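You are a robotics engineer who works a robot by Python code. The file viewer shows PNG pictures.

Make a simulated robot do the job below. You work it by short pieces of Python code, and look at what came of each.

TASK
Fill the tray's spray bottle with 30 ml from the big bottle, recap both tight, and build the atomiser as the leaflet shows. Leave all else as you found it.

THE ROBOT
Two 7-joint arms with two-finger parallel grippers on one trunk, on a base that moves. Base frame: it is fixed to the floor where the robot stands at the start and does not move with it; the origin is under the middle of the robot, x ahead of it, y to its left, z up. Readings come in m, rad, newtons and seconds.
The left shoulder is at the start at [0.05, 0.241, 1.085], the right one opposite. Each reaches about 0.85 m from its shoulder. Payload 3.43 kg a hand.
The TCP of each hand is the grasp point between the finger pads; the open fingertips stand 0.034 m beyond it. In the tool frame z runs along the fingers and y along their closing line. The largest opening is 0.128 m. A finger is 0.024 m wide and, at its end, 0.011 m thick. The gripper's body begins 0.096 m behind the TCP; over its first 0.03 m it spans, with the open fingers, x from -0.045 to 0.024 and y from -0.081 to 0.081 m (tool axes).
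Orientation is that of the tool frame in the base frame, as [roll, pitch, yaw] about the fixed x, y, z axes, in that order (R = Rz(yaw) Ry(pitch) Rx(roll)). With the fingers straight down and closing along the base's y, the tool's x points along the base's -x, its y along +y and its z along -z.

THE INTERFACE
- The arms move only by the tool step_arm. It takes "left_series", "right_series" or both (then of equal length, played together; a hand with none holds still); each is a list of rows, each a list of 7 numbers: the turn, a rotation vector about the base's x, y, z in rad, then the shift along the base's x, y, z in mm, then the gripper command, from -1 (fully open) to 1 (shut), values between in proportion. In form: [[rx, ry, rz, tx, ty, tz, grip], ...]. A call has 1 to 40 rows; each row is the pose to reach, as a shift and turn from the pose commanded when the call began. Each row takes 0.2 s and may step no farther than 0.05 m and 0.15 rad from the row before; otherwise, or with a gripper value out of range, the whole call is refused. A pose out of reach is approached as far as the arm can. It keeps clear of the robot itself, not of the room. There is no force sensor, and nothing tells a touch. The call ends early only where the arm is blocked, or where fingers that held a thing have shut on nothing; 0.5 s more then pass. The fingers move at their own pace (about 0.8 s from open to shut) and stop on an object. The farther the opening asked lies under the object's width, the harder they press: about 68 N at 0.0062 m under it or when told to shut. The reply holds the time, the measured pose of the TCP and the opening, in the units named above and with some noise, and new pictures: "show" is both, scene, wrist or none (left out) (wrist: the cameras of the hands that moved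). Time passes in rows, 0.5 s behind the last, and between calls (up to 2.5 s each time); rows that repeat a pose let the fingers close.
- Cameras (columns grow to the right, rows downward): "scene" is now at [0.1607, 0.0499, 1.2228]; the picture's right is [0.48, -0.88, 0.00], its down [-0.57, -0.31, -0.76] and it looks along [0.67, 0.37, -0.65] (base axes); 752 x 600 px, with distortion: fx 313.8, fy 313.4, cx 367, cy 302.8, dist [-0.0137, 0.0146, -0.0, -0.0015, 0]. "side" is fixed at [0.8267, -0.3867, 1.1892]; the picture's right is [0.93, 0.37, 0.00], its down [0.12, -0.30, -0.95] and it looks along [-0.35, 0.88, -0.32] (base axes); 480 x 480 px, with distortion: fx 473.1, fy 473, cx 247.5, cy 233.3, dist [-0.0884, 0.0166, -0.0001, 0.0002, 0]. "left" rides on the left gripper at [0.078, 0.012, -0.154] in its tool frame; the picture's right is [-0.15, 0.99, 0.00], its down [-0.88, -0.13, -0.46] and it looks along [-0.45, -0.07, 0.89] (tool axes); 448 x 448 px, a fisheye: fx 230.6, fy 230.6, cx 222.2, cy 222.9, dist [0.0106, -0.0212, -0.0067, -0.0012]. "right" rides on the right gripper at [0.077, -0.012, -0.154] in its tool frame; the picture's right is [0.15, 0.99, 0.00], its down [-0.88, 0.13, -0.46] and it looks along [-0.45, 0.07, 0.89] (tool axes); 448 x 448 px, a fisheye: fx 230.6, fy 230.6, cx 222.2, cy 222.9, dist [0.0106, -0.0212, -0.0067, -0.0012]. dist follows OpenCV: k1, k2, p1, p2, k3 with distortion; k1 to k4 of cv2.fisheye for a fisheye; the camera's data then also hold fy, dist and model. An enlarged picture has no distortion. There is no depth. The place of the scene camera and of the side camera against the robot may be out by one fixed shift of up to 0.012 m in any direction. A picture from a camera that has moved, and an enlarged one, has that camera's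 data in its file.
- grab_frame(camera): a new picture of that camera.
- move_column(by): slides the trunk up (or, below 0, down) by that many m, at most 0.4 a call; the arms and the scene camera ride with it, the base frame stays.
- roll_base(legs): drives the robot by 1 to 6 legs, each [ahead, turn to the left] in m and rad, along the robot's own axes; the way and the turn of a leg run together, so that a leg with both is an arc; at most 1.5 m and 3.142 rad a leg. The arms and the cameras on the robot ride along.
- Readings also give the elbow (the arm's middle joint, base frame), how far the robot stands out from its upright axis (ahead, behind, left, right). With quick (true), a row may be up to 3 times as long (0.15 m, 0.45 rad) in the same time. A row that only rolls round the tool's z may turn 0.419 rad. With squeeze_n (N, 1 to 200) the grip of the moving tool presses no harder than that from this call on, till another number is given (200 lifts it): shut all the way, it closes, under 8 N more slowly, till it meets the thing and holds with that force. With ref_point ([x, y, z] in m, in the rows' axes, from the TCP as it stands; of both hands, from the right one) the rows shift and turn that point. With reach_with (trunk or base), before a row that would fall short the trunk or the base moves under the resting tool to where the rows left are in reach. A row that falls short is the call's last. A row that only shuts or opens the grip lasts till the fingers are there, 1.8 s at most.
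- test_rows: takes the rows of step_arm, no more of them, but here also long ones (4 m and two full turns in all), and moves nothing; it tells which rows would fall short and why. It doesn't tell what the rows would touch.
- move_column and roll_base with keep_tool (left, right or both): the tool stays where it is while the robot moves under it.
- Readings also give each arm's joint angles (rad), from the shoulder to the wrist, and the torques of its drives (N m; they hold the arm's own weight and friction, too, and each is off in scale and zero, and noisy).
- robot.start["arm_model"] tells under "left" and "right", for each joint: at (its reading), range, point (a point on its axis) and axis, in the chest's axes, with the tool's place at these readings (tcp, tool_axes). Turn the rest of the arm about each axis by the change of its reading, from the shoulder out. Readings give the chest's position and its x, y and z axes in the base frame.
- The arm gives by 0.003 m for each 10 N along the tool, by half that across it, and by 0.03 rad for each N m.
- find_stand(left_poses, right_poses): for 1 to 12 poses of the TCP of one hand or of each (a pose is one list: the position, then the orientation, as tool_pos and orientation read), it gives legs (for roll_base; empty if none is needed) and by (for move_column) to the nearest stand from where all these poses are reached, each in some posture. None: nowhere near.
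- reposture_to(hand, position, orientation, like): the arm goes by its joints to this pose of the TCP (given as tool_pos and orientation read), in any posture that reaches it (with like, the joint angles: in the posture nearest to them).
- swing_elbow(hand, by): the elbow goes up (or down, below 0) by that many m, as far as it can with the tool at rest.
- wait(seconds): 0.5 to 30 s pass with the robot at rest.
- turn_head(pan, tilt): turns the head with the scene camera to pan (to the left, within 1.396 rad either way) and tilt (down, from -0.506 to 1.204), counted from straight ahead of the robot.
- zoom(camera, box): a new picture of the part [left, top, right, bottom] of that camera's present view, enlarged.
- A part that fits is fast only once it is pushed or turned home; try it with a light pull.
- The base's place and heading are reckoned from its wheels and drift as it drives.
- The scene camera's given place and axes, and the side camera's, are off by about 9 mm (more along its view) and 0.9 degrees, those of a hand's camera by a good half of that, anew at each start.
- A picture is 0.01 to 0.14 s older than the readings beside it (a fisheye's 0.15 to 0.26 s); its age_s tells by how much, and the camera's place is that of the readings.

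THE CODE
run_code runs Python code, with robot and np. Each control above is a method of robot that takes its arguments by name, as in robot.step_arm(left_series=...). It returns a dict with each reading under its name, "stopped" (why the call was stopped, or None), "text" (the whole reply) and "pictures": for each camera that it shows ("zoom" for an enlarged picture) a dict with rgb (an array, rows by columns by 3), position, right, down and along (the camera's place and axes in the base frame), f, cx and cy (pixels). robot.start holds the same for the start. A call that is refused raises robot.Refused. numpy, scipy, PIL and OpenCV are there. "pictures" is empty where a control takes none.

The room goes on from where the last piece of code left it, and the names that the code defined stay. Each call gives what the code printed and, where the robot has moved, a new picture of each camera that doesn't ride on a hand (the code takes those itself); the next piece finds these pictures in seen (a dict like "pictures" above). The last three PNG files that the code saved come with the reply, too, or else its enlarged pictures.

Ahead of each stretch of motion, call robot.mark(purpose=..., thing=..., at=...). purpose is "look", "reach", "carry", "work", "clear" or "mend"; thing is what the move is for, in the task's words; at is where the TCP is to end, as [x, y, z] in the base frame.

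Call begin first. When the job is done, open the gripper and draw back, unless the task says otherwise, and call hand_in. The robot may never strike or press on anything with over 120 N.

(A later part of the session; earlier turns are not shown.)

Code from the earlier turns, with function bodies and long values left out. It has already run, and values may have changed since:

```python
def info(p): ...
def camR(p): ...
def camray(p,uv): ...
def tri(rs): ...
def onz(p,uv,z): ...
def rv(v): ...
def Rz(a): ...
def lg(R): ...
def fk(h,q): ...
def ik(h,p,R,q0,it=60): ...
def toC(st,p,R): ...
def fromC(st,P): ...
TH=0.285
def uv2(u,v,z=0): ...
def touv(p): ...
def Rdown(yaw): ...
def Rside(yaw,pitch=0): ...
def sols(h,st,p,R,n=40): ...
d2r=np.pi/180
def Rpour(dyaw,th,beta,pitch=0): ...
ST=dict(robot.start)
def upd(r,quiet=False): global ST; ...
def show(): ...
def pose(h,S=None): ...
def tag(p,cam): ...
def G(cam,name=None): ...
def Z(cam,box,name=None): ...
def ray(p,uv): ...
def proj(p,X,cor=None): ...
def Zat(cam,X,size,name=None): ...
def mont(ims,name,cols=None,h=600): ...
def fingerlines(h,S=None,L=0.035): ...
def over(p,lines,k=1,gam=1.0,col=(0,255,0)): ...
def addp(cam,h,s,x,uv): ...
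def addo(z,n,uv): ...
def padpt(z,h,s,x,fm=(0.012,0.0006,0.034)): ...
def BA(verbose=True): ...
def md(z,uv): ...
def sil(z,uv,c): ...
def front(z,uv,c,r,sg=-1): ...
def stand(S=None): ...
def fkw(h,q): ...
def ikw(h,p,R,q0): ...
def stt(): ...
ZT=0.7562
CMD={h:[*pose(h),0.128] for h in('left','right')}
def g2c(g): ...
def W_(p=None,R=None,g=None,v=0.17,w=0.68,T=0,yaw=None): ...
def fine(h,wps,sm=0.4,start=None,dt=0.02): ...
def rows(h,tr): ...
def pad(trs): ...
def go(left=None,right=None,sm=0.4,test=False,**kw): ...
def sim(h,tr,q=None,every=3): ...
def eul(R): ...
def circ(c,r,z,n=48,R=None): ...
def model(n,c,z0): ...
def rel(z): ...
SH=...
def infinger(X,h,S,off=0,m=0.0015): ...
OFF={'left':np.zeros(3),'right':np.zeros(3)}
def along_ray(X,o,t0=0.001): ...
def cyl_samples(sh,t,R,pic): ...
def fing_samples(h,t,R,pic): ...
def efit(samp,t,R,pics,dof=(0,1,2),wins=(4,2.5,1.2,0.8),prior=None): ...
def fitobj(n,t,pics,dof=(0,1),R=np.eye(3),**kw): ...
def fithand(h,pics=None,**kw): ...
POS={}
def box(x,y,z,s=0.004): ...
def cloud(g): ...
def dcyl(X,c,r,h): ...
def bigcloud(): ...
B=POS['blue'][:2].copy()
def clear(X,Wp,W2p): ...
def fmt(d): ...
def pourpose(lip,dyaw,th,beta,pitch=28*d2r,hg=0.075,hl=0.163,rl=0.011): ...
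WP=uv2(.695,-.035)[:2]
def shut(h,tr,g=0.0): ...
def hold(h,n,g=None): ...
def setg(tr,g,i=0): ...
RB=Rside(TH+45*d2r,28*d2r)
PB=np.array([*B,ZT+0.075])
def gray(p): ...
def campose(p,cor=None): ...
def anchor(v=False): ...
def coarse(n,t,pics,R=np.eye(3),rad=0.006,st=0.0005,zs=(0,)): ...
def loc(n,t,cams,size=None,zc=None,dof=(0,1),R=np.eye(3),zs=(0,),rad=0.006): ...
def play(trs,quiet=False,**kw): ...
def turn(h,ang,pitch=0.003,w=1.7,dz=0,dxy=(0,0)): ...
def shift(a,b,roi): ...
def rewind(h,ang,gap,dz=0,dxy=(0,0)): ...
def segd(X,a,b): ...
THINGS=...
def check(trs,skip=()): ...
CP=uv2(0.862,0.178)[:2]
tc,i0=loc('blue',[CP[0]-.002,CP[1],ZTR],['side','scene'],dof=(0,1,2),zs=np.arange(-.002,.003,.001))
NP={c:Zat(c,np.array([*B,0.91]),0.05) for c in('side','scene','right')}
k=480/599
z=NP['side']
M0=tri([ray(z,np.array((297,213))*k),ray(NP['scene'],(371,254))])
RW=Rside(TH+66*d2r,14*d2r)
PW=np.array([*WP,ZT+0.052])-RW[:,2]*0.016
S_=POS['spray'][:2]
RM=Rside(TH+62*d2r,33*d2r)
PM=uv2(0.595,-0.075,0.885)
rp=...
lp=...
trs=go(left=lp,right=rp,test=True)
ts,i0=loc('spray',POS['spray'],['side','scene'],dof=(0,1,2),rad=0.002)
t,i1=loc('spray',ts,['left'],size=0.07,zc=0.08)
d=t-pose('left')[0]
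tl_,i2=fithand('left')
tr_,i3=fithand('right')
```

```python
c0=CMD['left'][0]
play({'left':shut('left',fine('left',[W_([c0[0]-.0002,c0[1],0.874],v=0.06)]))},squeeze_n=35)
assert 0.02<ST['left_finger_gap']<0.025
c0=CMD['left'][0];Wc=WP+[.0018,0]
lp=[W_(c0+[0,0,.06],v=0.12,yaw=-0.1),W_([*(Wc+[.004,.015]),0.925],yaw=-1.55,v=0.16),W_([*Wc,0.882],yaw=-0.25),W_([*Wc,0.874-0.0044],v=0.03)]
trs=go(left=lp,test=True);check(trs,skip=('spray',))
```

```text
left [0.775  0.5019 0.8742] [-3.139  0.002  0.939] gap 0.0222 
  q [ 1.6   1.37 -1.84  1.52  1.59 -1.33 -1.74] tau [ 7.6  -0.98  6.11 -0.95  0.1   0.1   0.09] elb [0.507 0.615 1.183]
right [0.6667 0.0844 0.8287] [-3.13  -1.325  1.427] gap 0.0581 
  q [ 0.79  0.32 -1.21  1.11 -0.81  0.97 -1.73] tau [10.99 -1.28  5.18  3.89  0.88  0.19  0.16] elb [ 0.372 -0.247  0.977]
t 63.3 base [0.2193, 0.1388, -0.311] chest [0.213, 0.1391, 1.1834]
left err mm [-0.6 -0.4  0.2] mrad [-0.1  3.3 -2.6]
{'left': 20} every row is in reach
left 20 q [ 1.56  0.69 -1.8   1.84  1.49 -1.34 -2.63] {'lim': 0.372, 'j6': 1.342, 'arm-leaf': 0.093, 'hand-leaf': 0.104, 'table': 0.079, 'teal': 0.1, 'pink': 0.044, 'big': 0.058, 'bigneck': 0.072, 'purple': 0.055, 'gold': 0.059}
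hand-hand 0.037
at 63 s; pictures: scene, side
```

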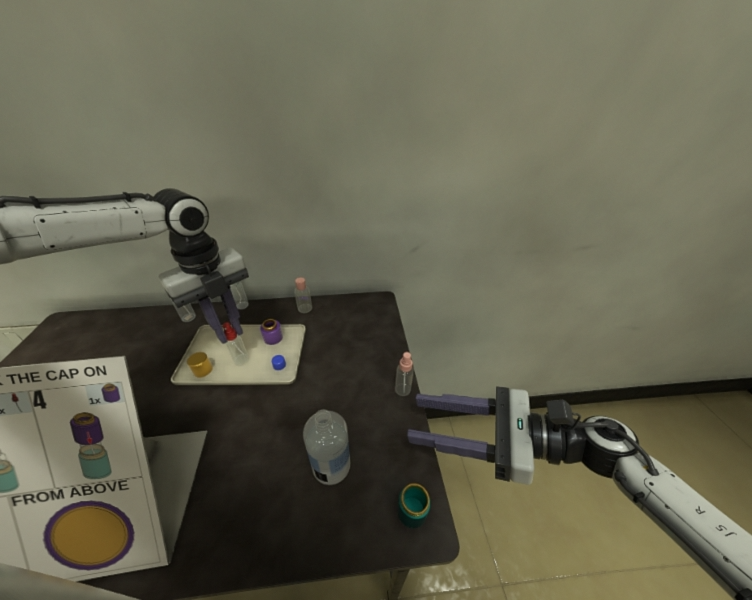

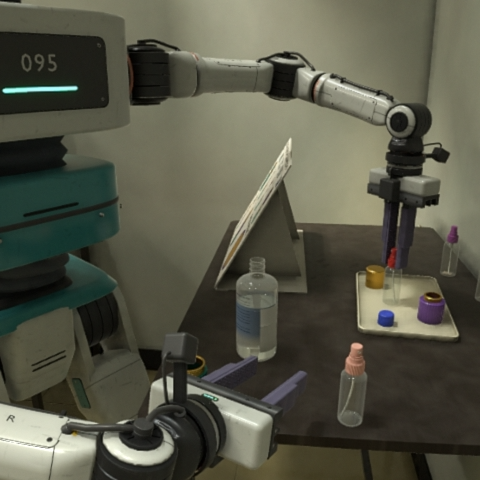

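```python
lp[1]['yaw']=-1.68
robot.mark(purpose='carry',thing="tray's spray bottle",at=[*map(float,Wc),0.8696])
go(left=lp)
anchor(True);OFF['left']=np.array([-.002,0,0]);
ts,i0=loc('spray',[*WP,ZT],['side','scene'],dof=(0,1,2,3,4),rad=0.004)
t,i1=loc('spray',ts,['left'],size=0.07,zc=0.08);d=t-pose('left')[0];print('spray rel TCP',d*1000)
t,i2=loc('spray',ts,['right']);print('right true-read',(ts-t)*1000)
mont(i0+i1+i2,'a.png',2,600)
```

```text
left [0.6789 0.1609 0.8699] [ 3.141 -0.001 -1.088] gap 0.0222 
  q [ 1.57  0.69 -1.81  1.84  1.5  -1.34 -2.75] tau [11.41 -0.53  6.25 -0.15  0.04  0.23  0.05] elb [0.632 0.446 1.18 ]
right [0.6667 0.0843 0.8287] [-3.13  -1.325  1.427] gap 0.0581 
  q [ 0.79  0.32 -1.22  1.11 -0.81  0.97 -1.73] tau [10.73 -1.36  5.29  3.73  0.88  0.23  0.13] elb [ 0.368 -0.249  0.975]
t 68.0 base [0.2193, 0.1388, -0.311] chest [0.2138, 0.1405, 1.1843]
left err mm [ 0.3 -0.9  0.3] mrad [-1.2  0.1  0.4]
anchor 54 [ 0.2 -0.  -0.1  0.2 -0.3 -0.1] 0.17
spray ['side', 'scene'] [0.6756 0.1612 0.7579] (0.09, [60, 49]) ('tilt', array([ 0.018, -0.   ]))
spray ['left'] [0.6778 0.1603 0.7579] (0.15, [56]) 
spray rel TCP [  -1.1001   -0.5864 -112.0256]
spray ['right'] [0.6785 0.1624 0.7579] (0.17, [87]) 
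right true-read [-2.9649 -1.2052  0.    ]
at 68 s; pictures: scene, side, a.png
```

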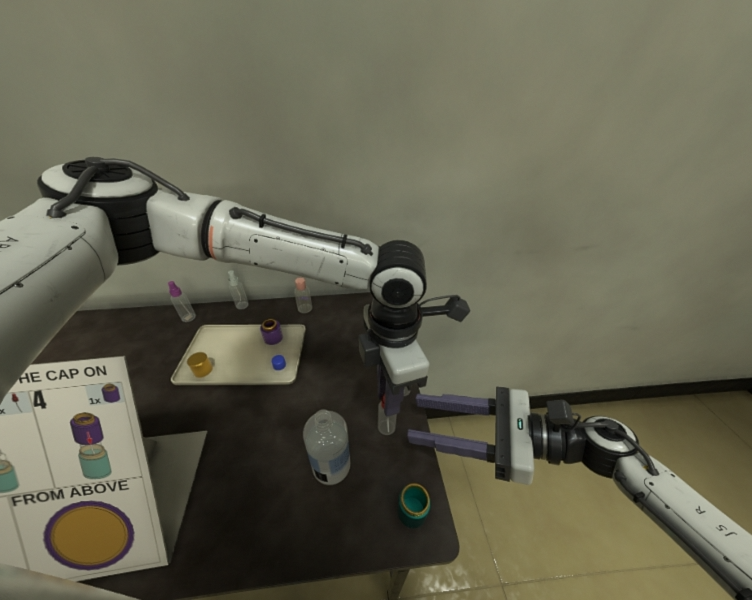

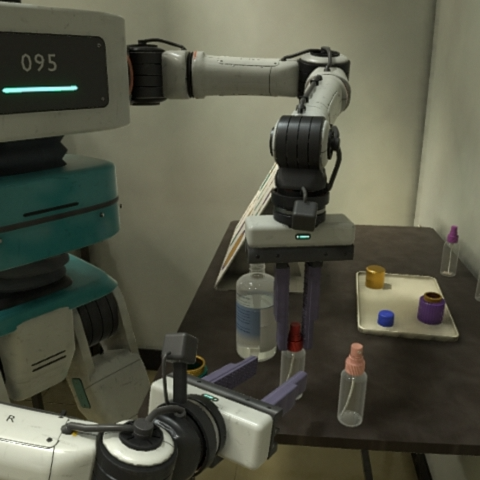

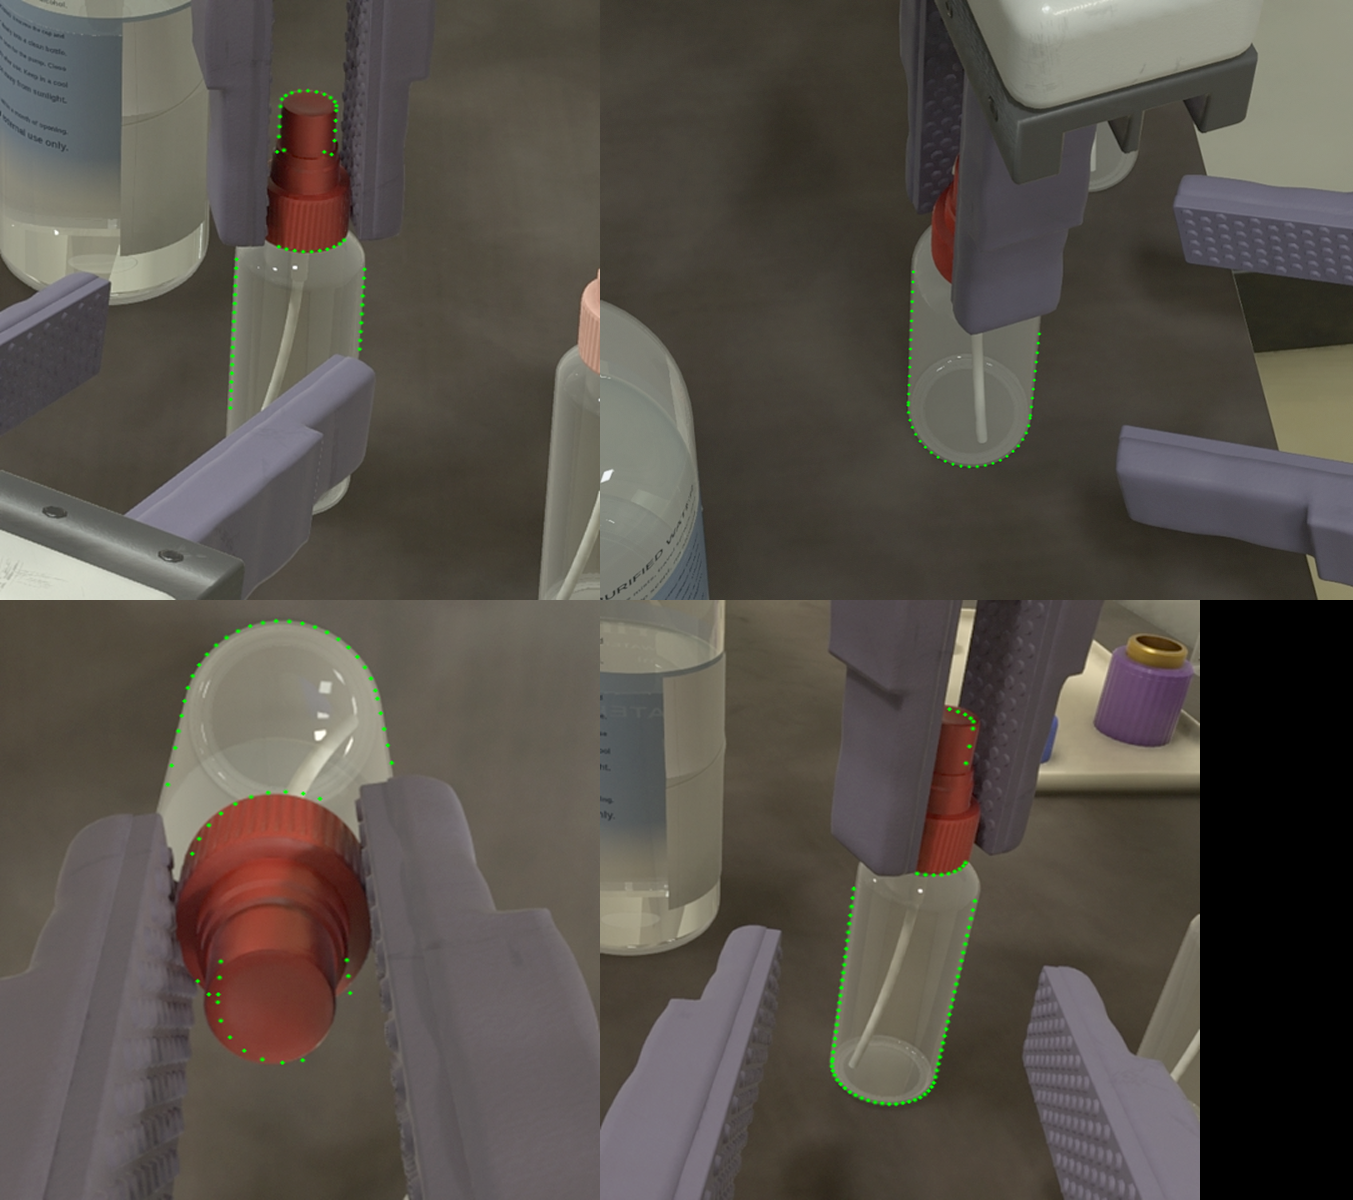

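```python
PWc=PW+[0.6785-WP[0],0.162-WP[1],0]
robot.mark(purpose='reach',thing="spray bottle's body",at=PWc.tolist())
play({'left':fine('left',[W_(CMD['left'][0]-[0,0,.001])]),'right':shut('right',fine('right',[W_(PWc,v=0.08)]))},squeeze_n=35)
assert 0.028<ST['right_finger_gap']<0.035
anchor();OFF['right']=np.array([-.002,0,-.001])
ts,i0=loc('spray',[*WP,ZT],['side','scene'],dof=(0,1,2,3,4),rad=0.003)
NK=np.array([*WP,0.835]);ref=Zat('side',NK,0.08);refr=Zat('right',NK,0.08);refl=Zat('left',NK,0.06)
robot.mark(purpose='work',thing="spray bottle's pump: unscrew",at=(CMD['left'][0]+[0,0,.005]).tolist())
play({'left':fine('left',[W_(CMD['left'][0]+[0,0,.0002],yaw=0.5,w=0.6),W_(CMD['left'][0]+[0,0,.0035],yaw=5.05,w=1.7)])});ANG=5.55
now=Zat('side',NK,0.08);nowr=Zat('right',NK,0.08);nowl=Zat('left',NK,0.06)
anchor();tp,i0=loc('pump',[*WP,ZT+.079],['side','scene'],dof=(0,1,2),rad=0.003,zs=np.arange(-.003,.003,.0005))
mont([ref,refr,refl,now,nowr,nowl],'a.png',3,560)
```

```text
left [0.6784 0.1607 0.8706] [ 3.141 -0.001 -1.088] gap 0.0222 
  q [ 1.56  0.68 -1.81  1.84  1.5  -1.33 -2.75] tau [11.17 -0.14  5.59 -0.97 -0.19  0.13  0.01] elb [0.631 0.446 1.179]
right [0.675  0.1478 0.8127] [-3.13  -1.324  1.421] gap 0.0319 
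  q [ 0.77  0.17 -1.24  1.   -0.84  0.9  -1.74] tau [10.14 -2.29  4.07  4.94  0.79  0.68  0.16] elb [ 0.39  -0.202  0.969]
t 71.1 base [0.2193, 0.1388, -0.311] chest [0.2138, 0.1405, 1.1843]
left err mm [-0.2 -1.1  2. ] mrad [-1.2  0.1  0.4]
right err mm [-1.4  1.2  0.6] mrad [-2.   3.1 -4.7]
spray ['side', 'scene'] [0.6752 0.1606 0.757 ] (0.08, [46, 19]) ('tilt', array([0.014, 0.008]))
left [0.6779 0.1627 0.873 ] [ 3.138 -0.004 -1.82 ] gap 0.0222 
  q [ 1.43  0.7  -1.64  1.84  1.43 -1.44  2.78] tau [11.57  0.84  5.93  0.03 -0.35 -0.28  0.03] elb [0.626 0.456 1.149]
right [0.6752 0.1483 0.8128] [-3.111 -1.329  1.402] gap 0.0315 
  q [ 0.77  0.16 -1.23  0.98 -0.84  0.9  -1.75] tau [10.64 -1.79  4.01  4.5   0.58  0.5   0.  ] elb [ 0.39  -0.199  0.97 ]
t 75.8 base [0.2193, 0.1388, -0.311] chest [0.2148, 0.1403, 1.1876]
left err mm [-0.7  0.9  0.9] mrad [-3.   4.5  1.6]
pump ['side', 'scene'] [0.6766 0.1618 0.8355] (0.12, [27, 10])
at 76 s; pictures: scene, side, a.png
```

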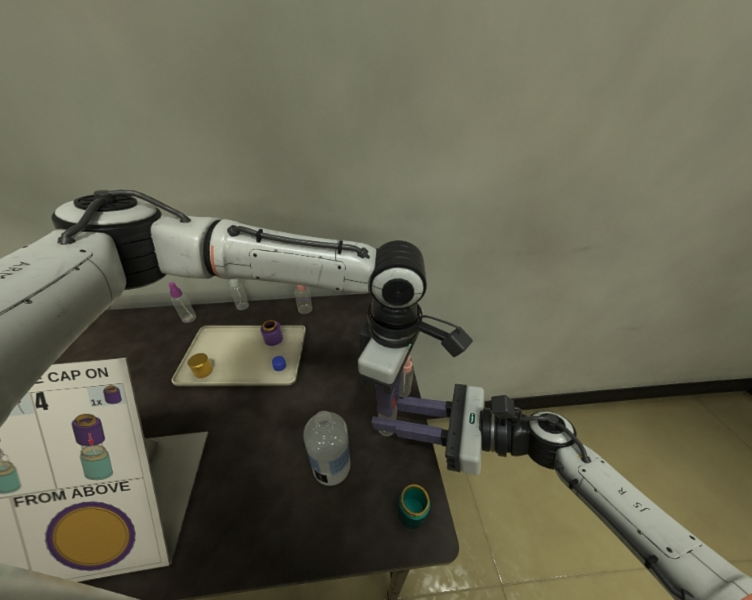

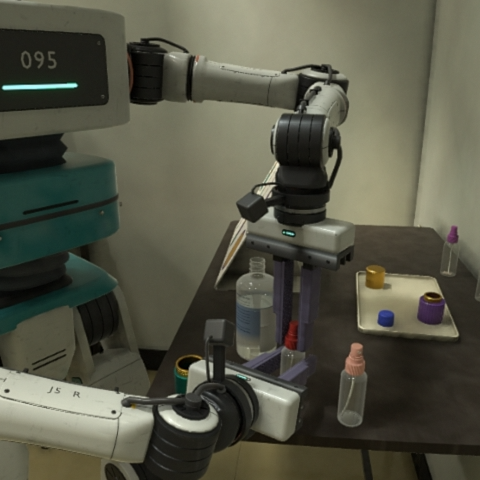

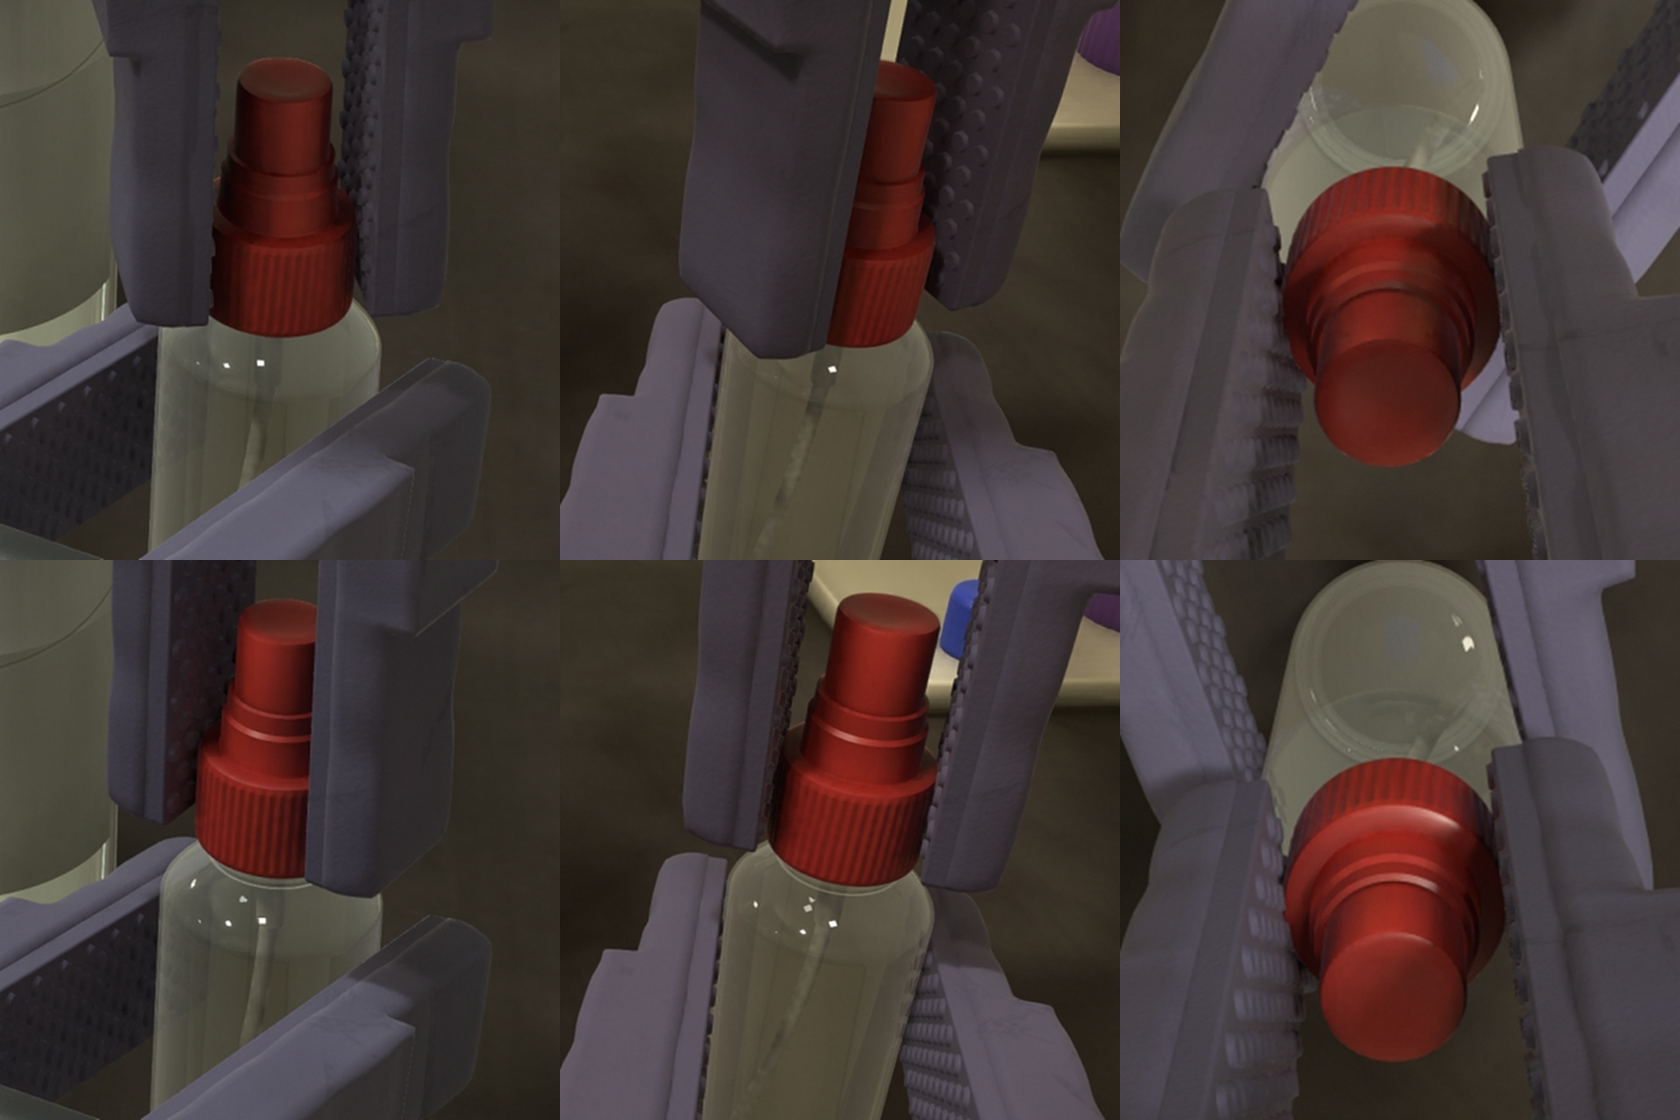

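```python
play({'left':rewind('left',-5.55,0.036,-0.0005)},squeeze_n=35)
ref=Zat('side',NK,0.08);refr=Zat('right',NK,0.08)
anchor();tp,i0=loc('pump',[*WP,ZT+.079],['side','scene'],dof=(0,1,2),rad=0.003,zs=np.arange(-.003,.003,.0005))
t,i1=loc('pump',tp,['left']);print('pump in tool',(t-pose('left')[0])@pose('left')[1]*1000)
play({'left':turn('left',4.1,dz=0.0025)});ANG+=4.1
now=Zat('side',NK,0.08);nowr=Zat('right',NK,0.08)
anchor();tp,i0=loc('pump',tp+[0,0,.004],['side','scene'],dof=(0,1,2),rad=0.003,zs=np.arange(-.003,.003,.0005))
mont([ref,refr,i1[0],now,nowr,i0[1]],'a.png',3,560)
```

```text
left [0.6779 0.161  0.8726] [-3.14   0.002 -1.091] gap 0.0225 
  q [ 1.55  0.69 -1.79  1.84  1.48 -1.35 -2.75] tau [11.65  0.08  6.62  0.08 -0.05  0.17  0.09] elb [0.629 0.446 1.178]
right [0.6751 0.1477 0.8127] [-3.128 -1.324  1.417] gap 0.0315 
  q [ 0.78  0.16 -1.25  0.99 -0.83  0.9  -1.76] tau [10.41 -2.59  4.16  4.72  0.75  0.31  0.14] elb [ 0.39  -0.202  0.971]
t 81.3 base [0.2193, 0.1388, -0.311] chest [0.2148, 0.1403, 1.1878]
left err mm [-0.7 -0.8  1. ] mrad [ 2.5 -0.5 -2.6]
pump ['side', 'scene'] [0.6776 0.1582 0.8373] (0.06, [34]) 
pump ['left'] [0.6782 0.1605 0.8373] (0.1, [29]) 
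pump in tool [ 0.6562 -0.028  35.3354]
left [0.6774 0.1627 0.8761] [3.141 0.004 3.011] gap 0.0225 
  q [ 1.49  0.7  -1.7   1.85  1.46 -1.42  1.35] tau [11.79 -0.06  6.16  0.15  0.17  0.02 -0.02] elb [0.631 0.456 1.16 ]
right [0.6748 0.148  0.8127] [-3.13  -1.324  1.421] gap 0.0315 
  q [ 0.78  0.17 -1.25  1.   -0.84  0.89 -1.74] tau [10.28 -2.39  4.15  3.31  0.65  0.25  0.11] elb [ 0.391 -0.202  0.967]
t 84.7 base [0.2193, 0.1388, -0.311] chest [0.2148, 0.139, 1.1846]
left err mm [-1.2  0.9  0. ] mrad [ 0.1 -4.  -0.6]
pump ['side', 'scene'] [0.6763 0.1613 0.84  ] (0.09, [13, 25])
at 85 s; pictures: scene, side, a.png
```

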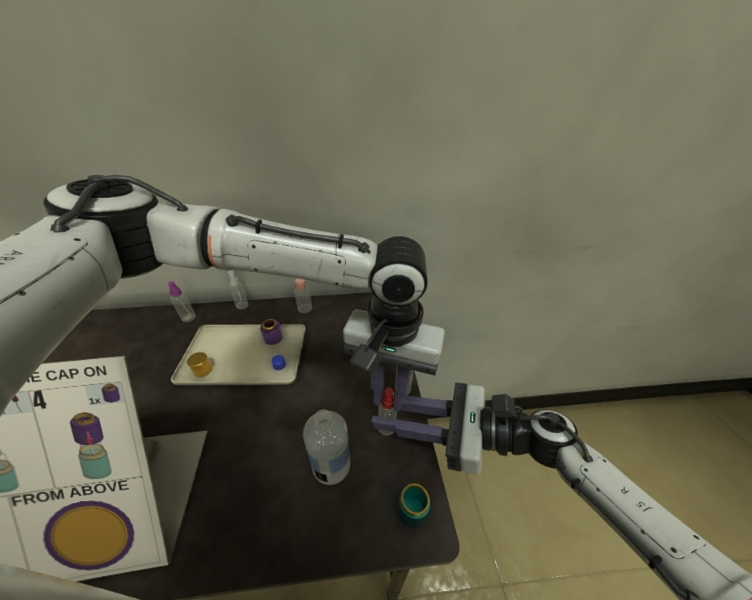

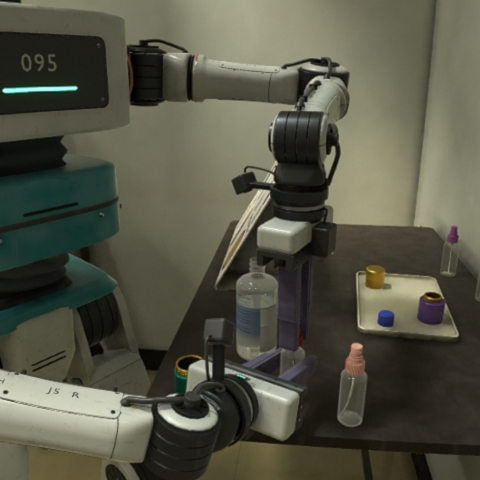

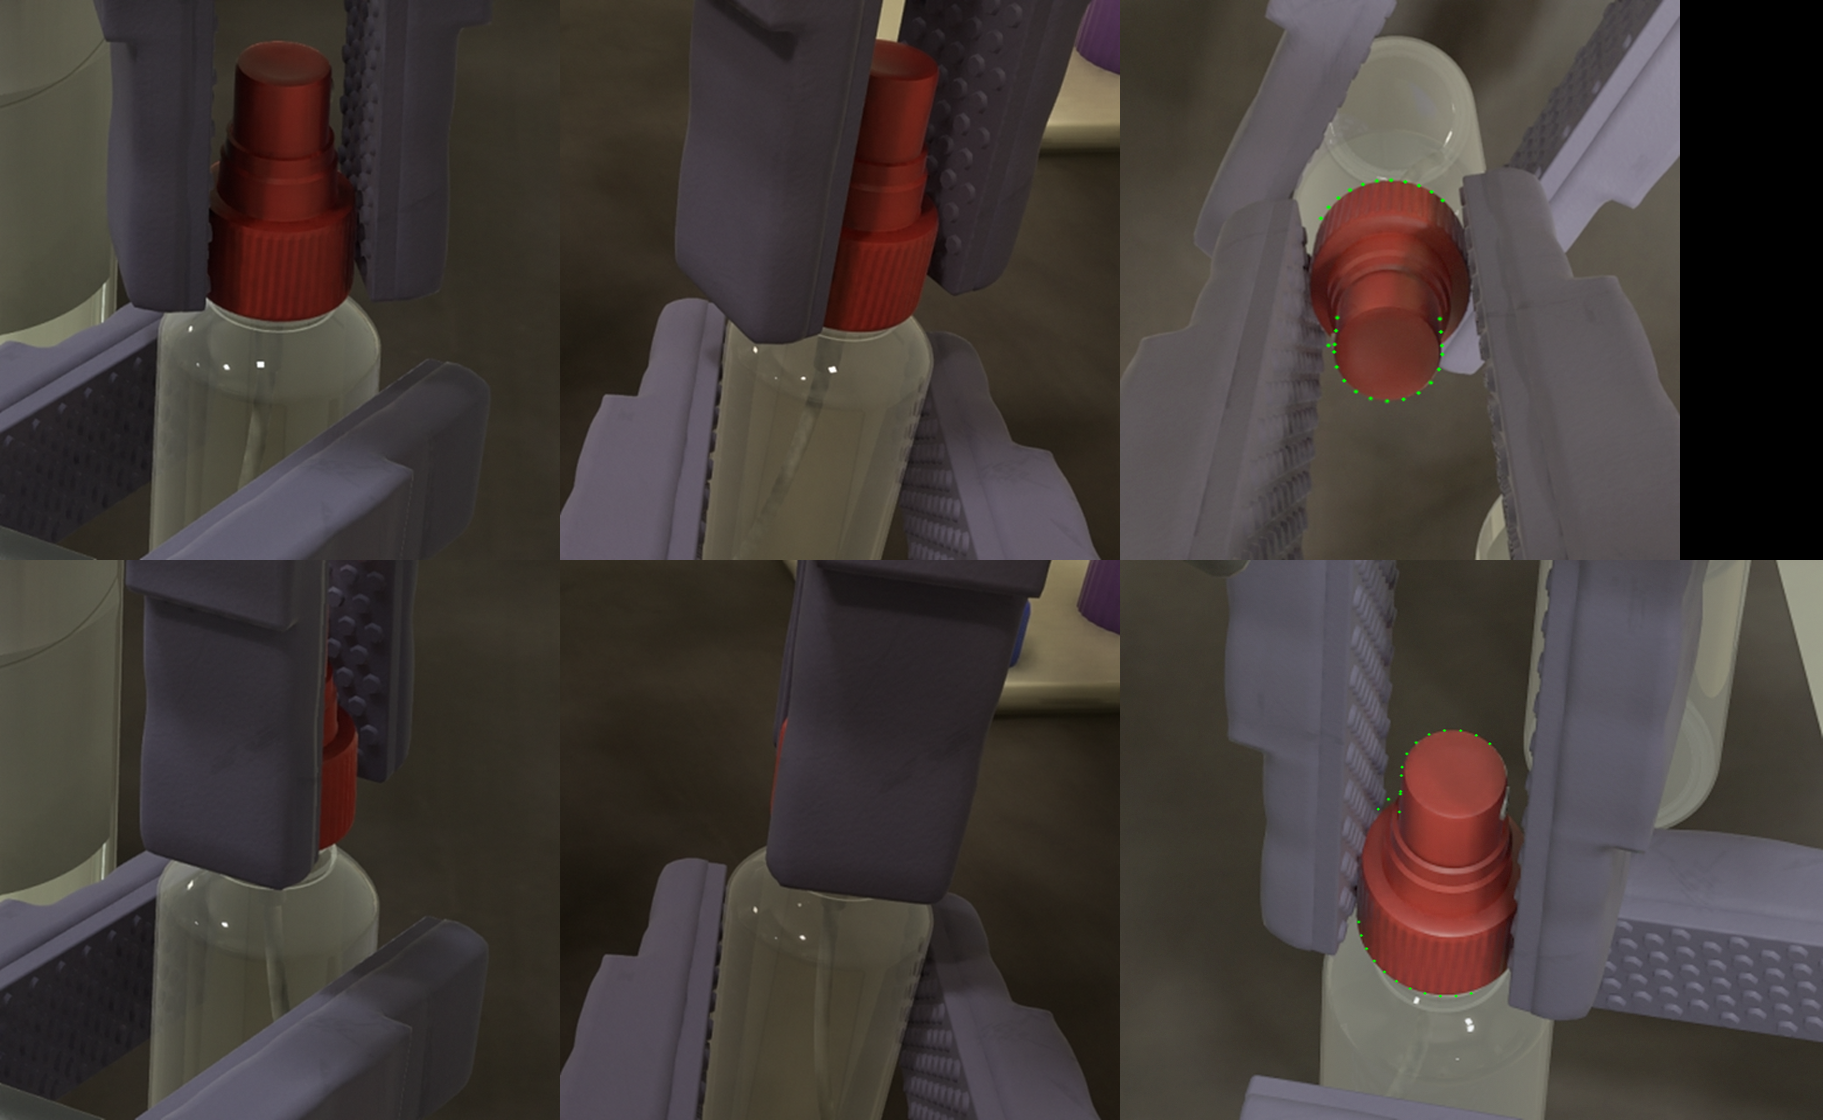

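```python
def toff(s): return 0.0117*(np.clip((s-0.012)/0.058,0,1))**1.7
c0=CMD['left'][0].copy();Z0=0.84-ZT;dr=np.array([np.cos(0.447),np.sin(0.447),0])
lp=[W_(c0+[0,0,dz]-dr*toff(Z0+dz-0.082)*0.9,v=0.045) for dz in np.arange(0.01,0.0851,0.0075)]
robot.mark(purpose='carry',thing="spray bottle's pump: lift out",at=lp[-1]['p'].tolist())
go(left=lp)
anchor();OFF['left']=np.array([-.002,0,0])
tp,i0=loc('pump',pose('left')[0]+[-.002,0,-.0362],['side','scene'],dof=(0,1,2),rad=0.003,zs=np.arange(-.002,.002,.0005))
X=tp-[0,0,.035]
TP={c:Zat(c,X,0.12) for c in('side','scene','right','left')}
mont([over(TP[c],[],1,0.75) for c in TP],'a.png',2,720)
MP={c:Zat(c,np.array([*WP,0.84]),0.05) for c in('side','scene','right')}
mont([over(MP[c],[],1,0.75) for c in MP],'b.png',3,599)
```

```text
left [0.6695 0.1568 0.9619] [3.141 0.004 3.011] gap 0.0225 
  q [ 1.64  0.7  -1.61  1.9   1.62 -1.56  1.38] tau [11.33 -1.25  6.12 -1.15  0.23 -0.03  0.06] elb [0.629 0.452 1.2  ]
right [0.6749 0.1479 0.8127] [-3.13  -1.324  1.421] gap 0.0315 
  q [ 0.78  0.17 -1.24  1.   -0.84  0.89 -1.74] tau [10.73 -2.54  4.57  4.42  0.79  0.25  0.15] elb [ 0.388 -0.204  0.971]
t 87.6 base [0.2193, 0.1388, -0.311] chest [0.2147, 0.139, 1.1849]
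left err mm [ 0.4 -0.5  0.8] mrad [ 0.1 -4.  -0.6]
pump ['side', 'scene'] [0.6674 0.1566 0.9255] (0.09, [13, 28])
at 88 s; pictures: scene, side, a.png, b.png
```

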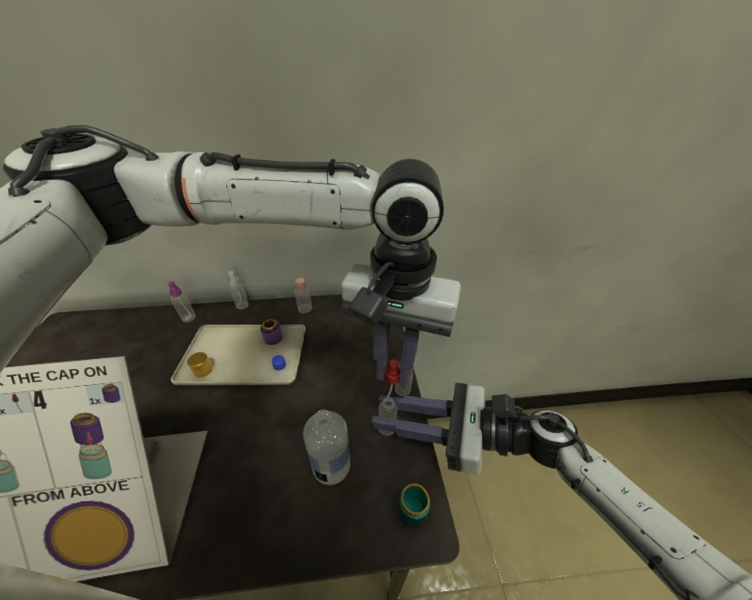

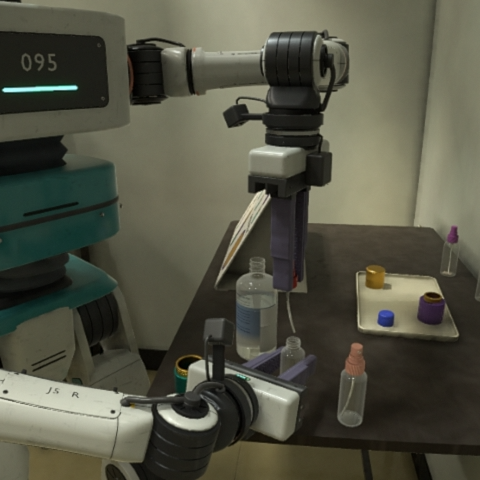

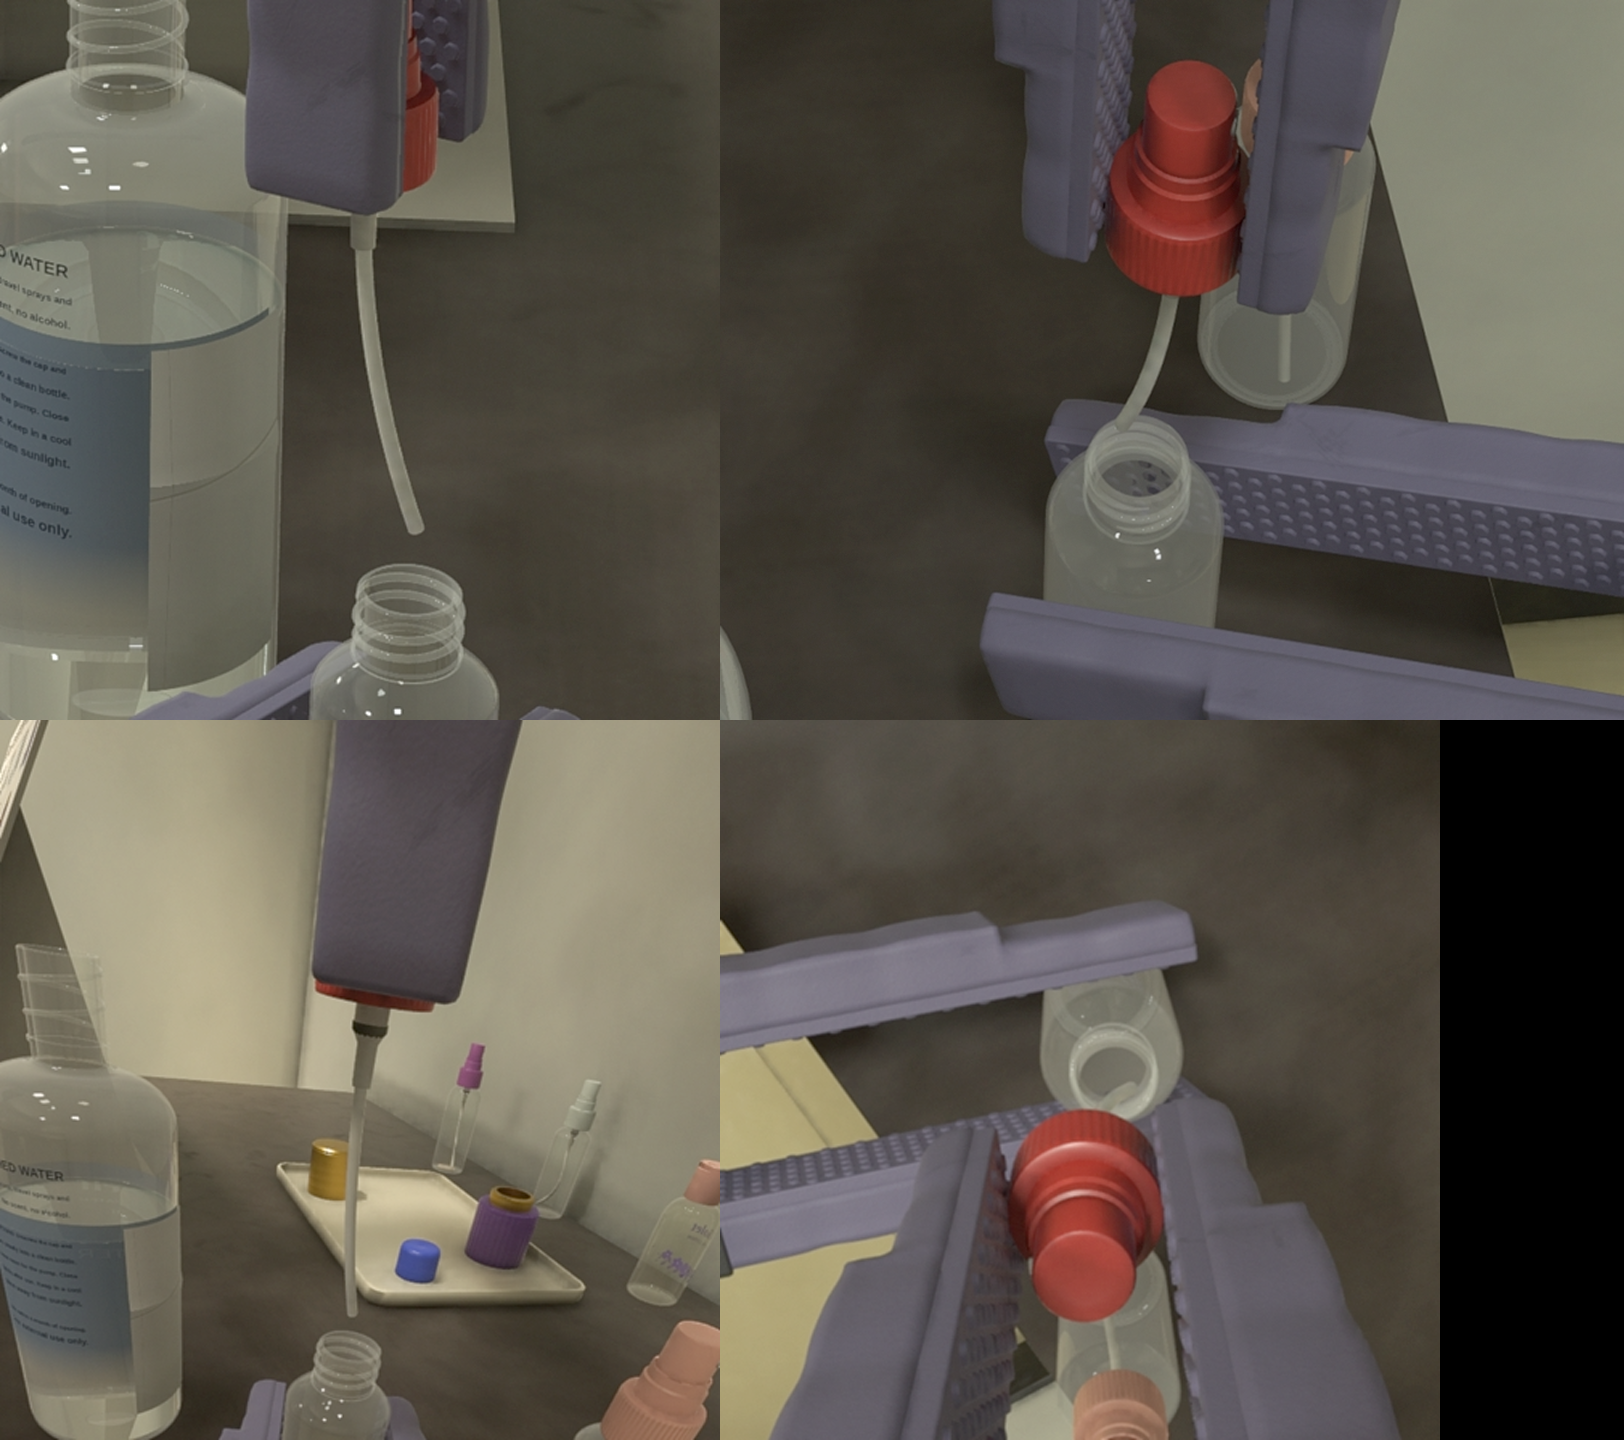

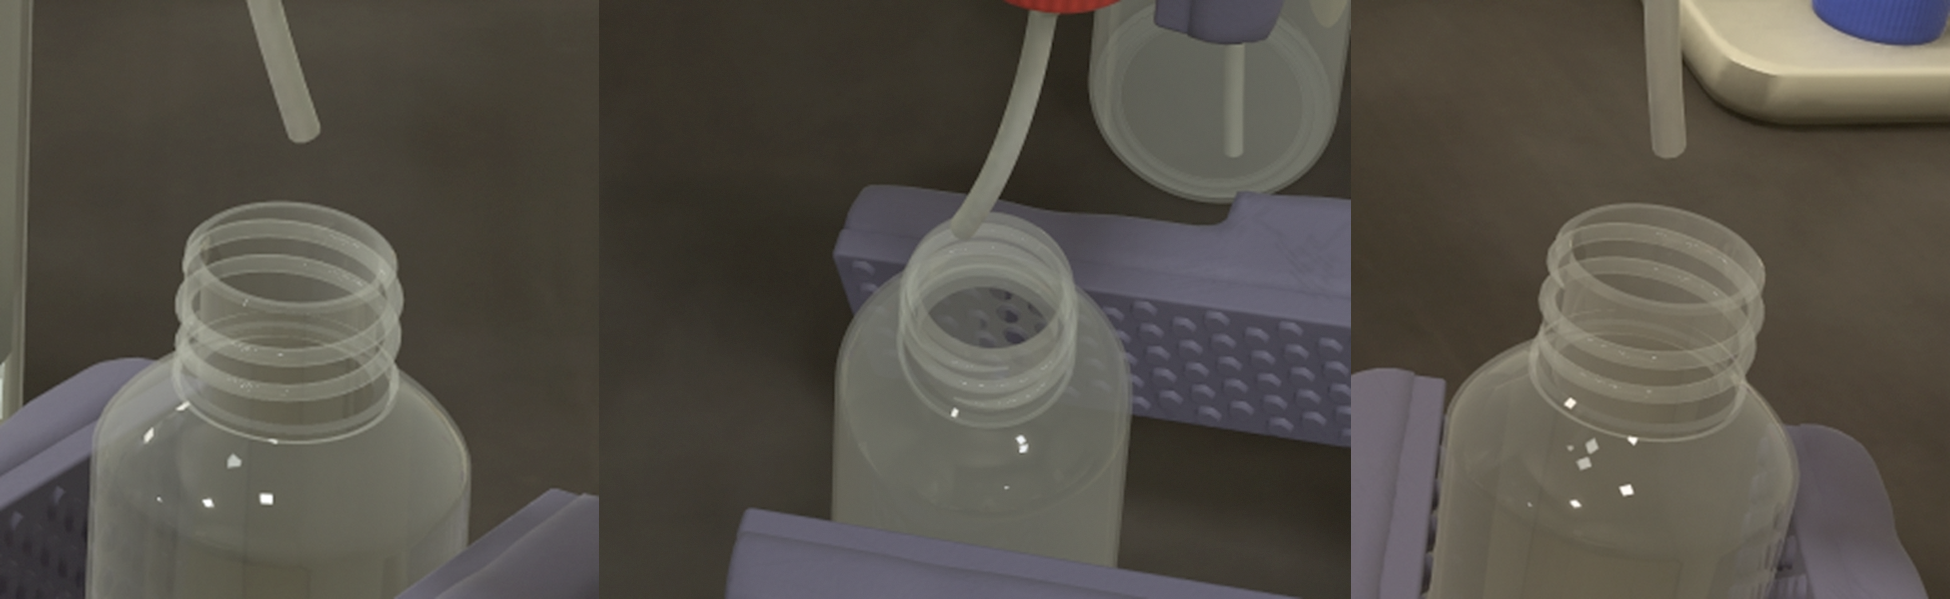

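```python
k=480/599
tip=tri([ray(MP['side'],np.array((304,135))*k),ray(MP['scene'],(364,230))]);mo=tri([ray(MP['side'],np.array((291,257))*k),ray(MP['scene'],(390,286))])
print(tip,mo,[sil(MP['side'],np.array(uv)*k,mo[0]) for uv in[(187,252),(395,262),(201,253),(381,261),(89,520),(470,520)]])
TIPT=(tip[0]-tp)@pose('left')[1];print('tip rel collar in tool',TIPT*1000,'collar rel cmd',(tp-CMD['left'][0])*1000)
THINGS['spray']=[mo[0][:2],.0162,.09];THINGS['bluecap']=[POS['bluecap'][:2],.0142,.026]
robot.mark(purpose='clear',thing="spray bottle's body",at=CMD['right'][0].tolist())
play({'right':hold('right',1,0.06)},quiet=True)
lp=[W_(CMD['left'][0]+[0.004,0,.03],v=.1),W_(uv2(0.80,-0.03,1.0),Rdown(0.8),v=.08)]
PBc=PB+[.0018,-.001,-.0003]
rp=[W_(PW-RW[:,2]*0.055+[0,0,.005],v=0.1),W_(PM,RM,v=0.12,w=0.45),W_(PB-RB[:,2]*0.095,RB,v=0.12,w=.45),W_(PBc-RB[:,2]*0.02,v=0.1)]
trs=go(left=lp,right=rp,test=True);trs['right']=setg(trs['right'],0.092,5);check(trs)
```

```text
(array([0.676 , 0.1643, 0.8546]), [0.0, 0.0]) (array([0.6761, 0.1612, 0.8445]), [0.0, 0.0]) [(0.0089, 0.8445), (0.0089, 0.8446), (0.0077, 0.8445), (0.0077, 0.8446), (0.0168, 0.8177), (0.0161, 0.8199)]
tip rel collar in tool [-7.2486  8.7894 71.0012] collar rel cmd [ -1.7317  -0.7077 -35.5281]
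{'left': 11, 'right': 17} every row is in reach
left 17 q [ 1.71  0.71 -1.61  1.52  1.67 -1.63  1.92] {'lim': 0.382, 'j6': 1.564, 'arm-leaf': 0.127, 'hand-leaf': 0.244, 'table': 0.176, 'teal': 0.151, 'spray': 0.086, 'pink': 0.093, 'big': 0.071, 'bigneck': 0.08, 'purple': 0.278, 'gold': 0.372, 'bluecap': 0.256}
right 17 q [ 0.75  0.27 -1.53  1.82 -2.64  0.51  0.29] {'lim': 0.226, 'j6': 0.293, 'arm-leaf': 0.361, 'hand-leaf': 0.182, 'table': 0.037, 'teal': 0.028, 'spray': 0.012, 'pink': 0.021, 'big': 0.012, 'bigneck': 0.03, 'purple': 0.279, 'gold': 0.319, 'bluecap': 0.211}
hand-hand 0.088
at 88 s; pictures: scene, side
```

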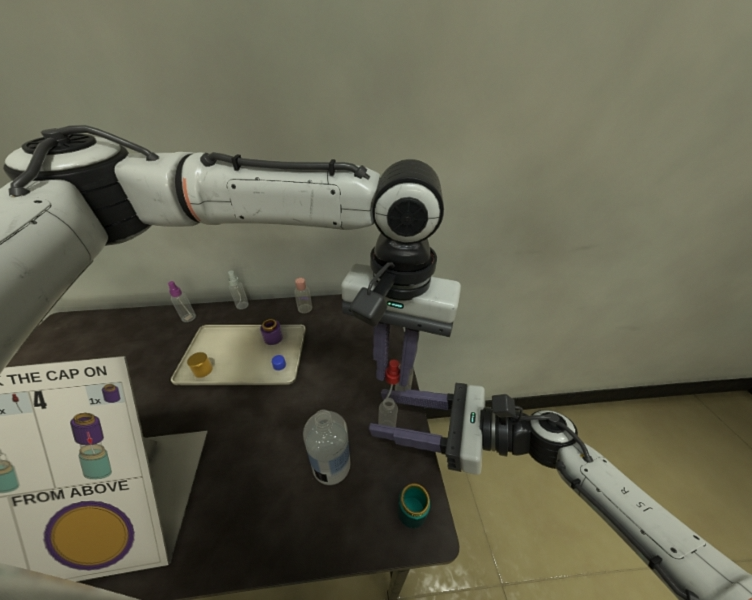

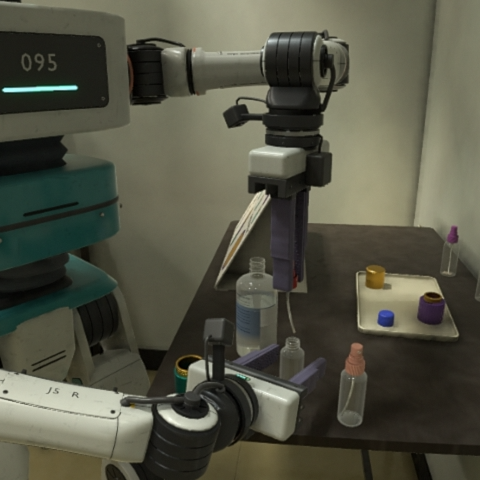

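```python
rp[-1]=W_(PBc,v=0.09)
trs={'left':fine('left',lp),'right':shut('right',setg(fine('right',rp),0.092,5))}
robot.mark(purpose='reach',thing="big bottle",at=PBc.tolist())
play(trs,squeeze_n=35)
anchor(True)
SH['open']=dict(c=[(0.0163,0.0012,0.066)],r=[(0.0089,0.0883)],no=[(0,1)])
SH['neck']=dict(c=[(0.01125,-0.02,0.0)],r=[(0.0097,0.0),(0.01125,0.0)],no=[(0,0),(0,1)])
ts,i0=loc('open',[*mo[0][:2],ZT],['side','scene'],dof=(0,1,2),rad=0.002);POS['open']=ts
t,i1=loc('open',ts,['left']);print('left true-read',(ts-t)*1000)
tn,i2=loc('neck',M0[0],['side','scene'],size=0.05,dof=(0,1,2),rad=0.002)
t,i3=loc('neck',tn,['right'],size=0.05);print('right true-read',(tn-t)*1000)
tr_,i4=fithand('right')
mont(i0+i1+i2+i3,'a.png',3,560)
EMPTY={c:Zat(c,ts+[0,0,.035],0.09) for c in('side','scene')}
BIG0=Zat('side',np.array([*B,0.865]),0.09)
mont([over(EMPTY['side'],[],2,.75),over(BIG0,[],2,.75)],'b.png',2,960)
```

```text
left [0.7766 0.1951 1.0007] [ 3.141  0.003 -2.347] gap 0.0225 
  q [ 1.71  0.7  -1.62  1.51  1.67 -1.63  1.92] tau [12.95 -1.28  6.27 -1.08  0.1   0.09  0.05] elb [0.626 0.452 1.218]
right [0.5952 0.245  0.8308] [-3.136 -1.078  1.061] gap 0.0639 
  q [ 0.72  0.21 -1.5   1.74 -2.62  0.52  0.24] tau [ 7.25 -3.55  5.68  5.38 -0.21 -1.03  0.13] elb [ 0.371 -0.212  0.955]
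t 94.4 base [0.2193, 0.1388, -0.311] chest [0.2147, 0.139, 1.1842]
left err mm [ 0.4 -1.   0.7] mrad [ 2.6 -1.7 -5.4]
right err mm [ 1.3  1.8 -0.1] mrad [-2.3  4.3 -4.5]
anchor 62 [-0.1 -0.1  0.1 -0.1 -0.  -0.1] 0.14
open ['side', 'scene'] [0.6749 0.1606 0.7567] (0.13, [93, 44]) 
open ['left'] [0.6769 0.1599 0.7567] (0.08, [50]) 
left true-read [-1.9803  0.7162  0.    ]
neck ['side', 'scene'] [0.593  0.2436 0.9183] (0.09, [79, 71]) 
neck ['right'] [0.595  0.2441 0.9183] (0.08, [78]) 
right true-read [-2.0231 -0.5772  0.    ]
right true [0.593  0.2441 0.8309] true-read [-2.2 -0.9  0.1] true-cmd [-1.  1. -0.] (0.12, [59, 80])
at 94 s; pictures: scene, side, a.png, b.png
```

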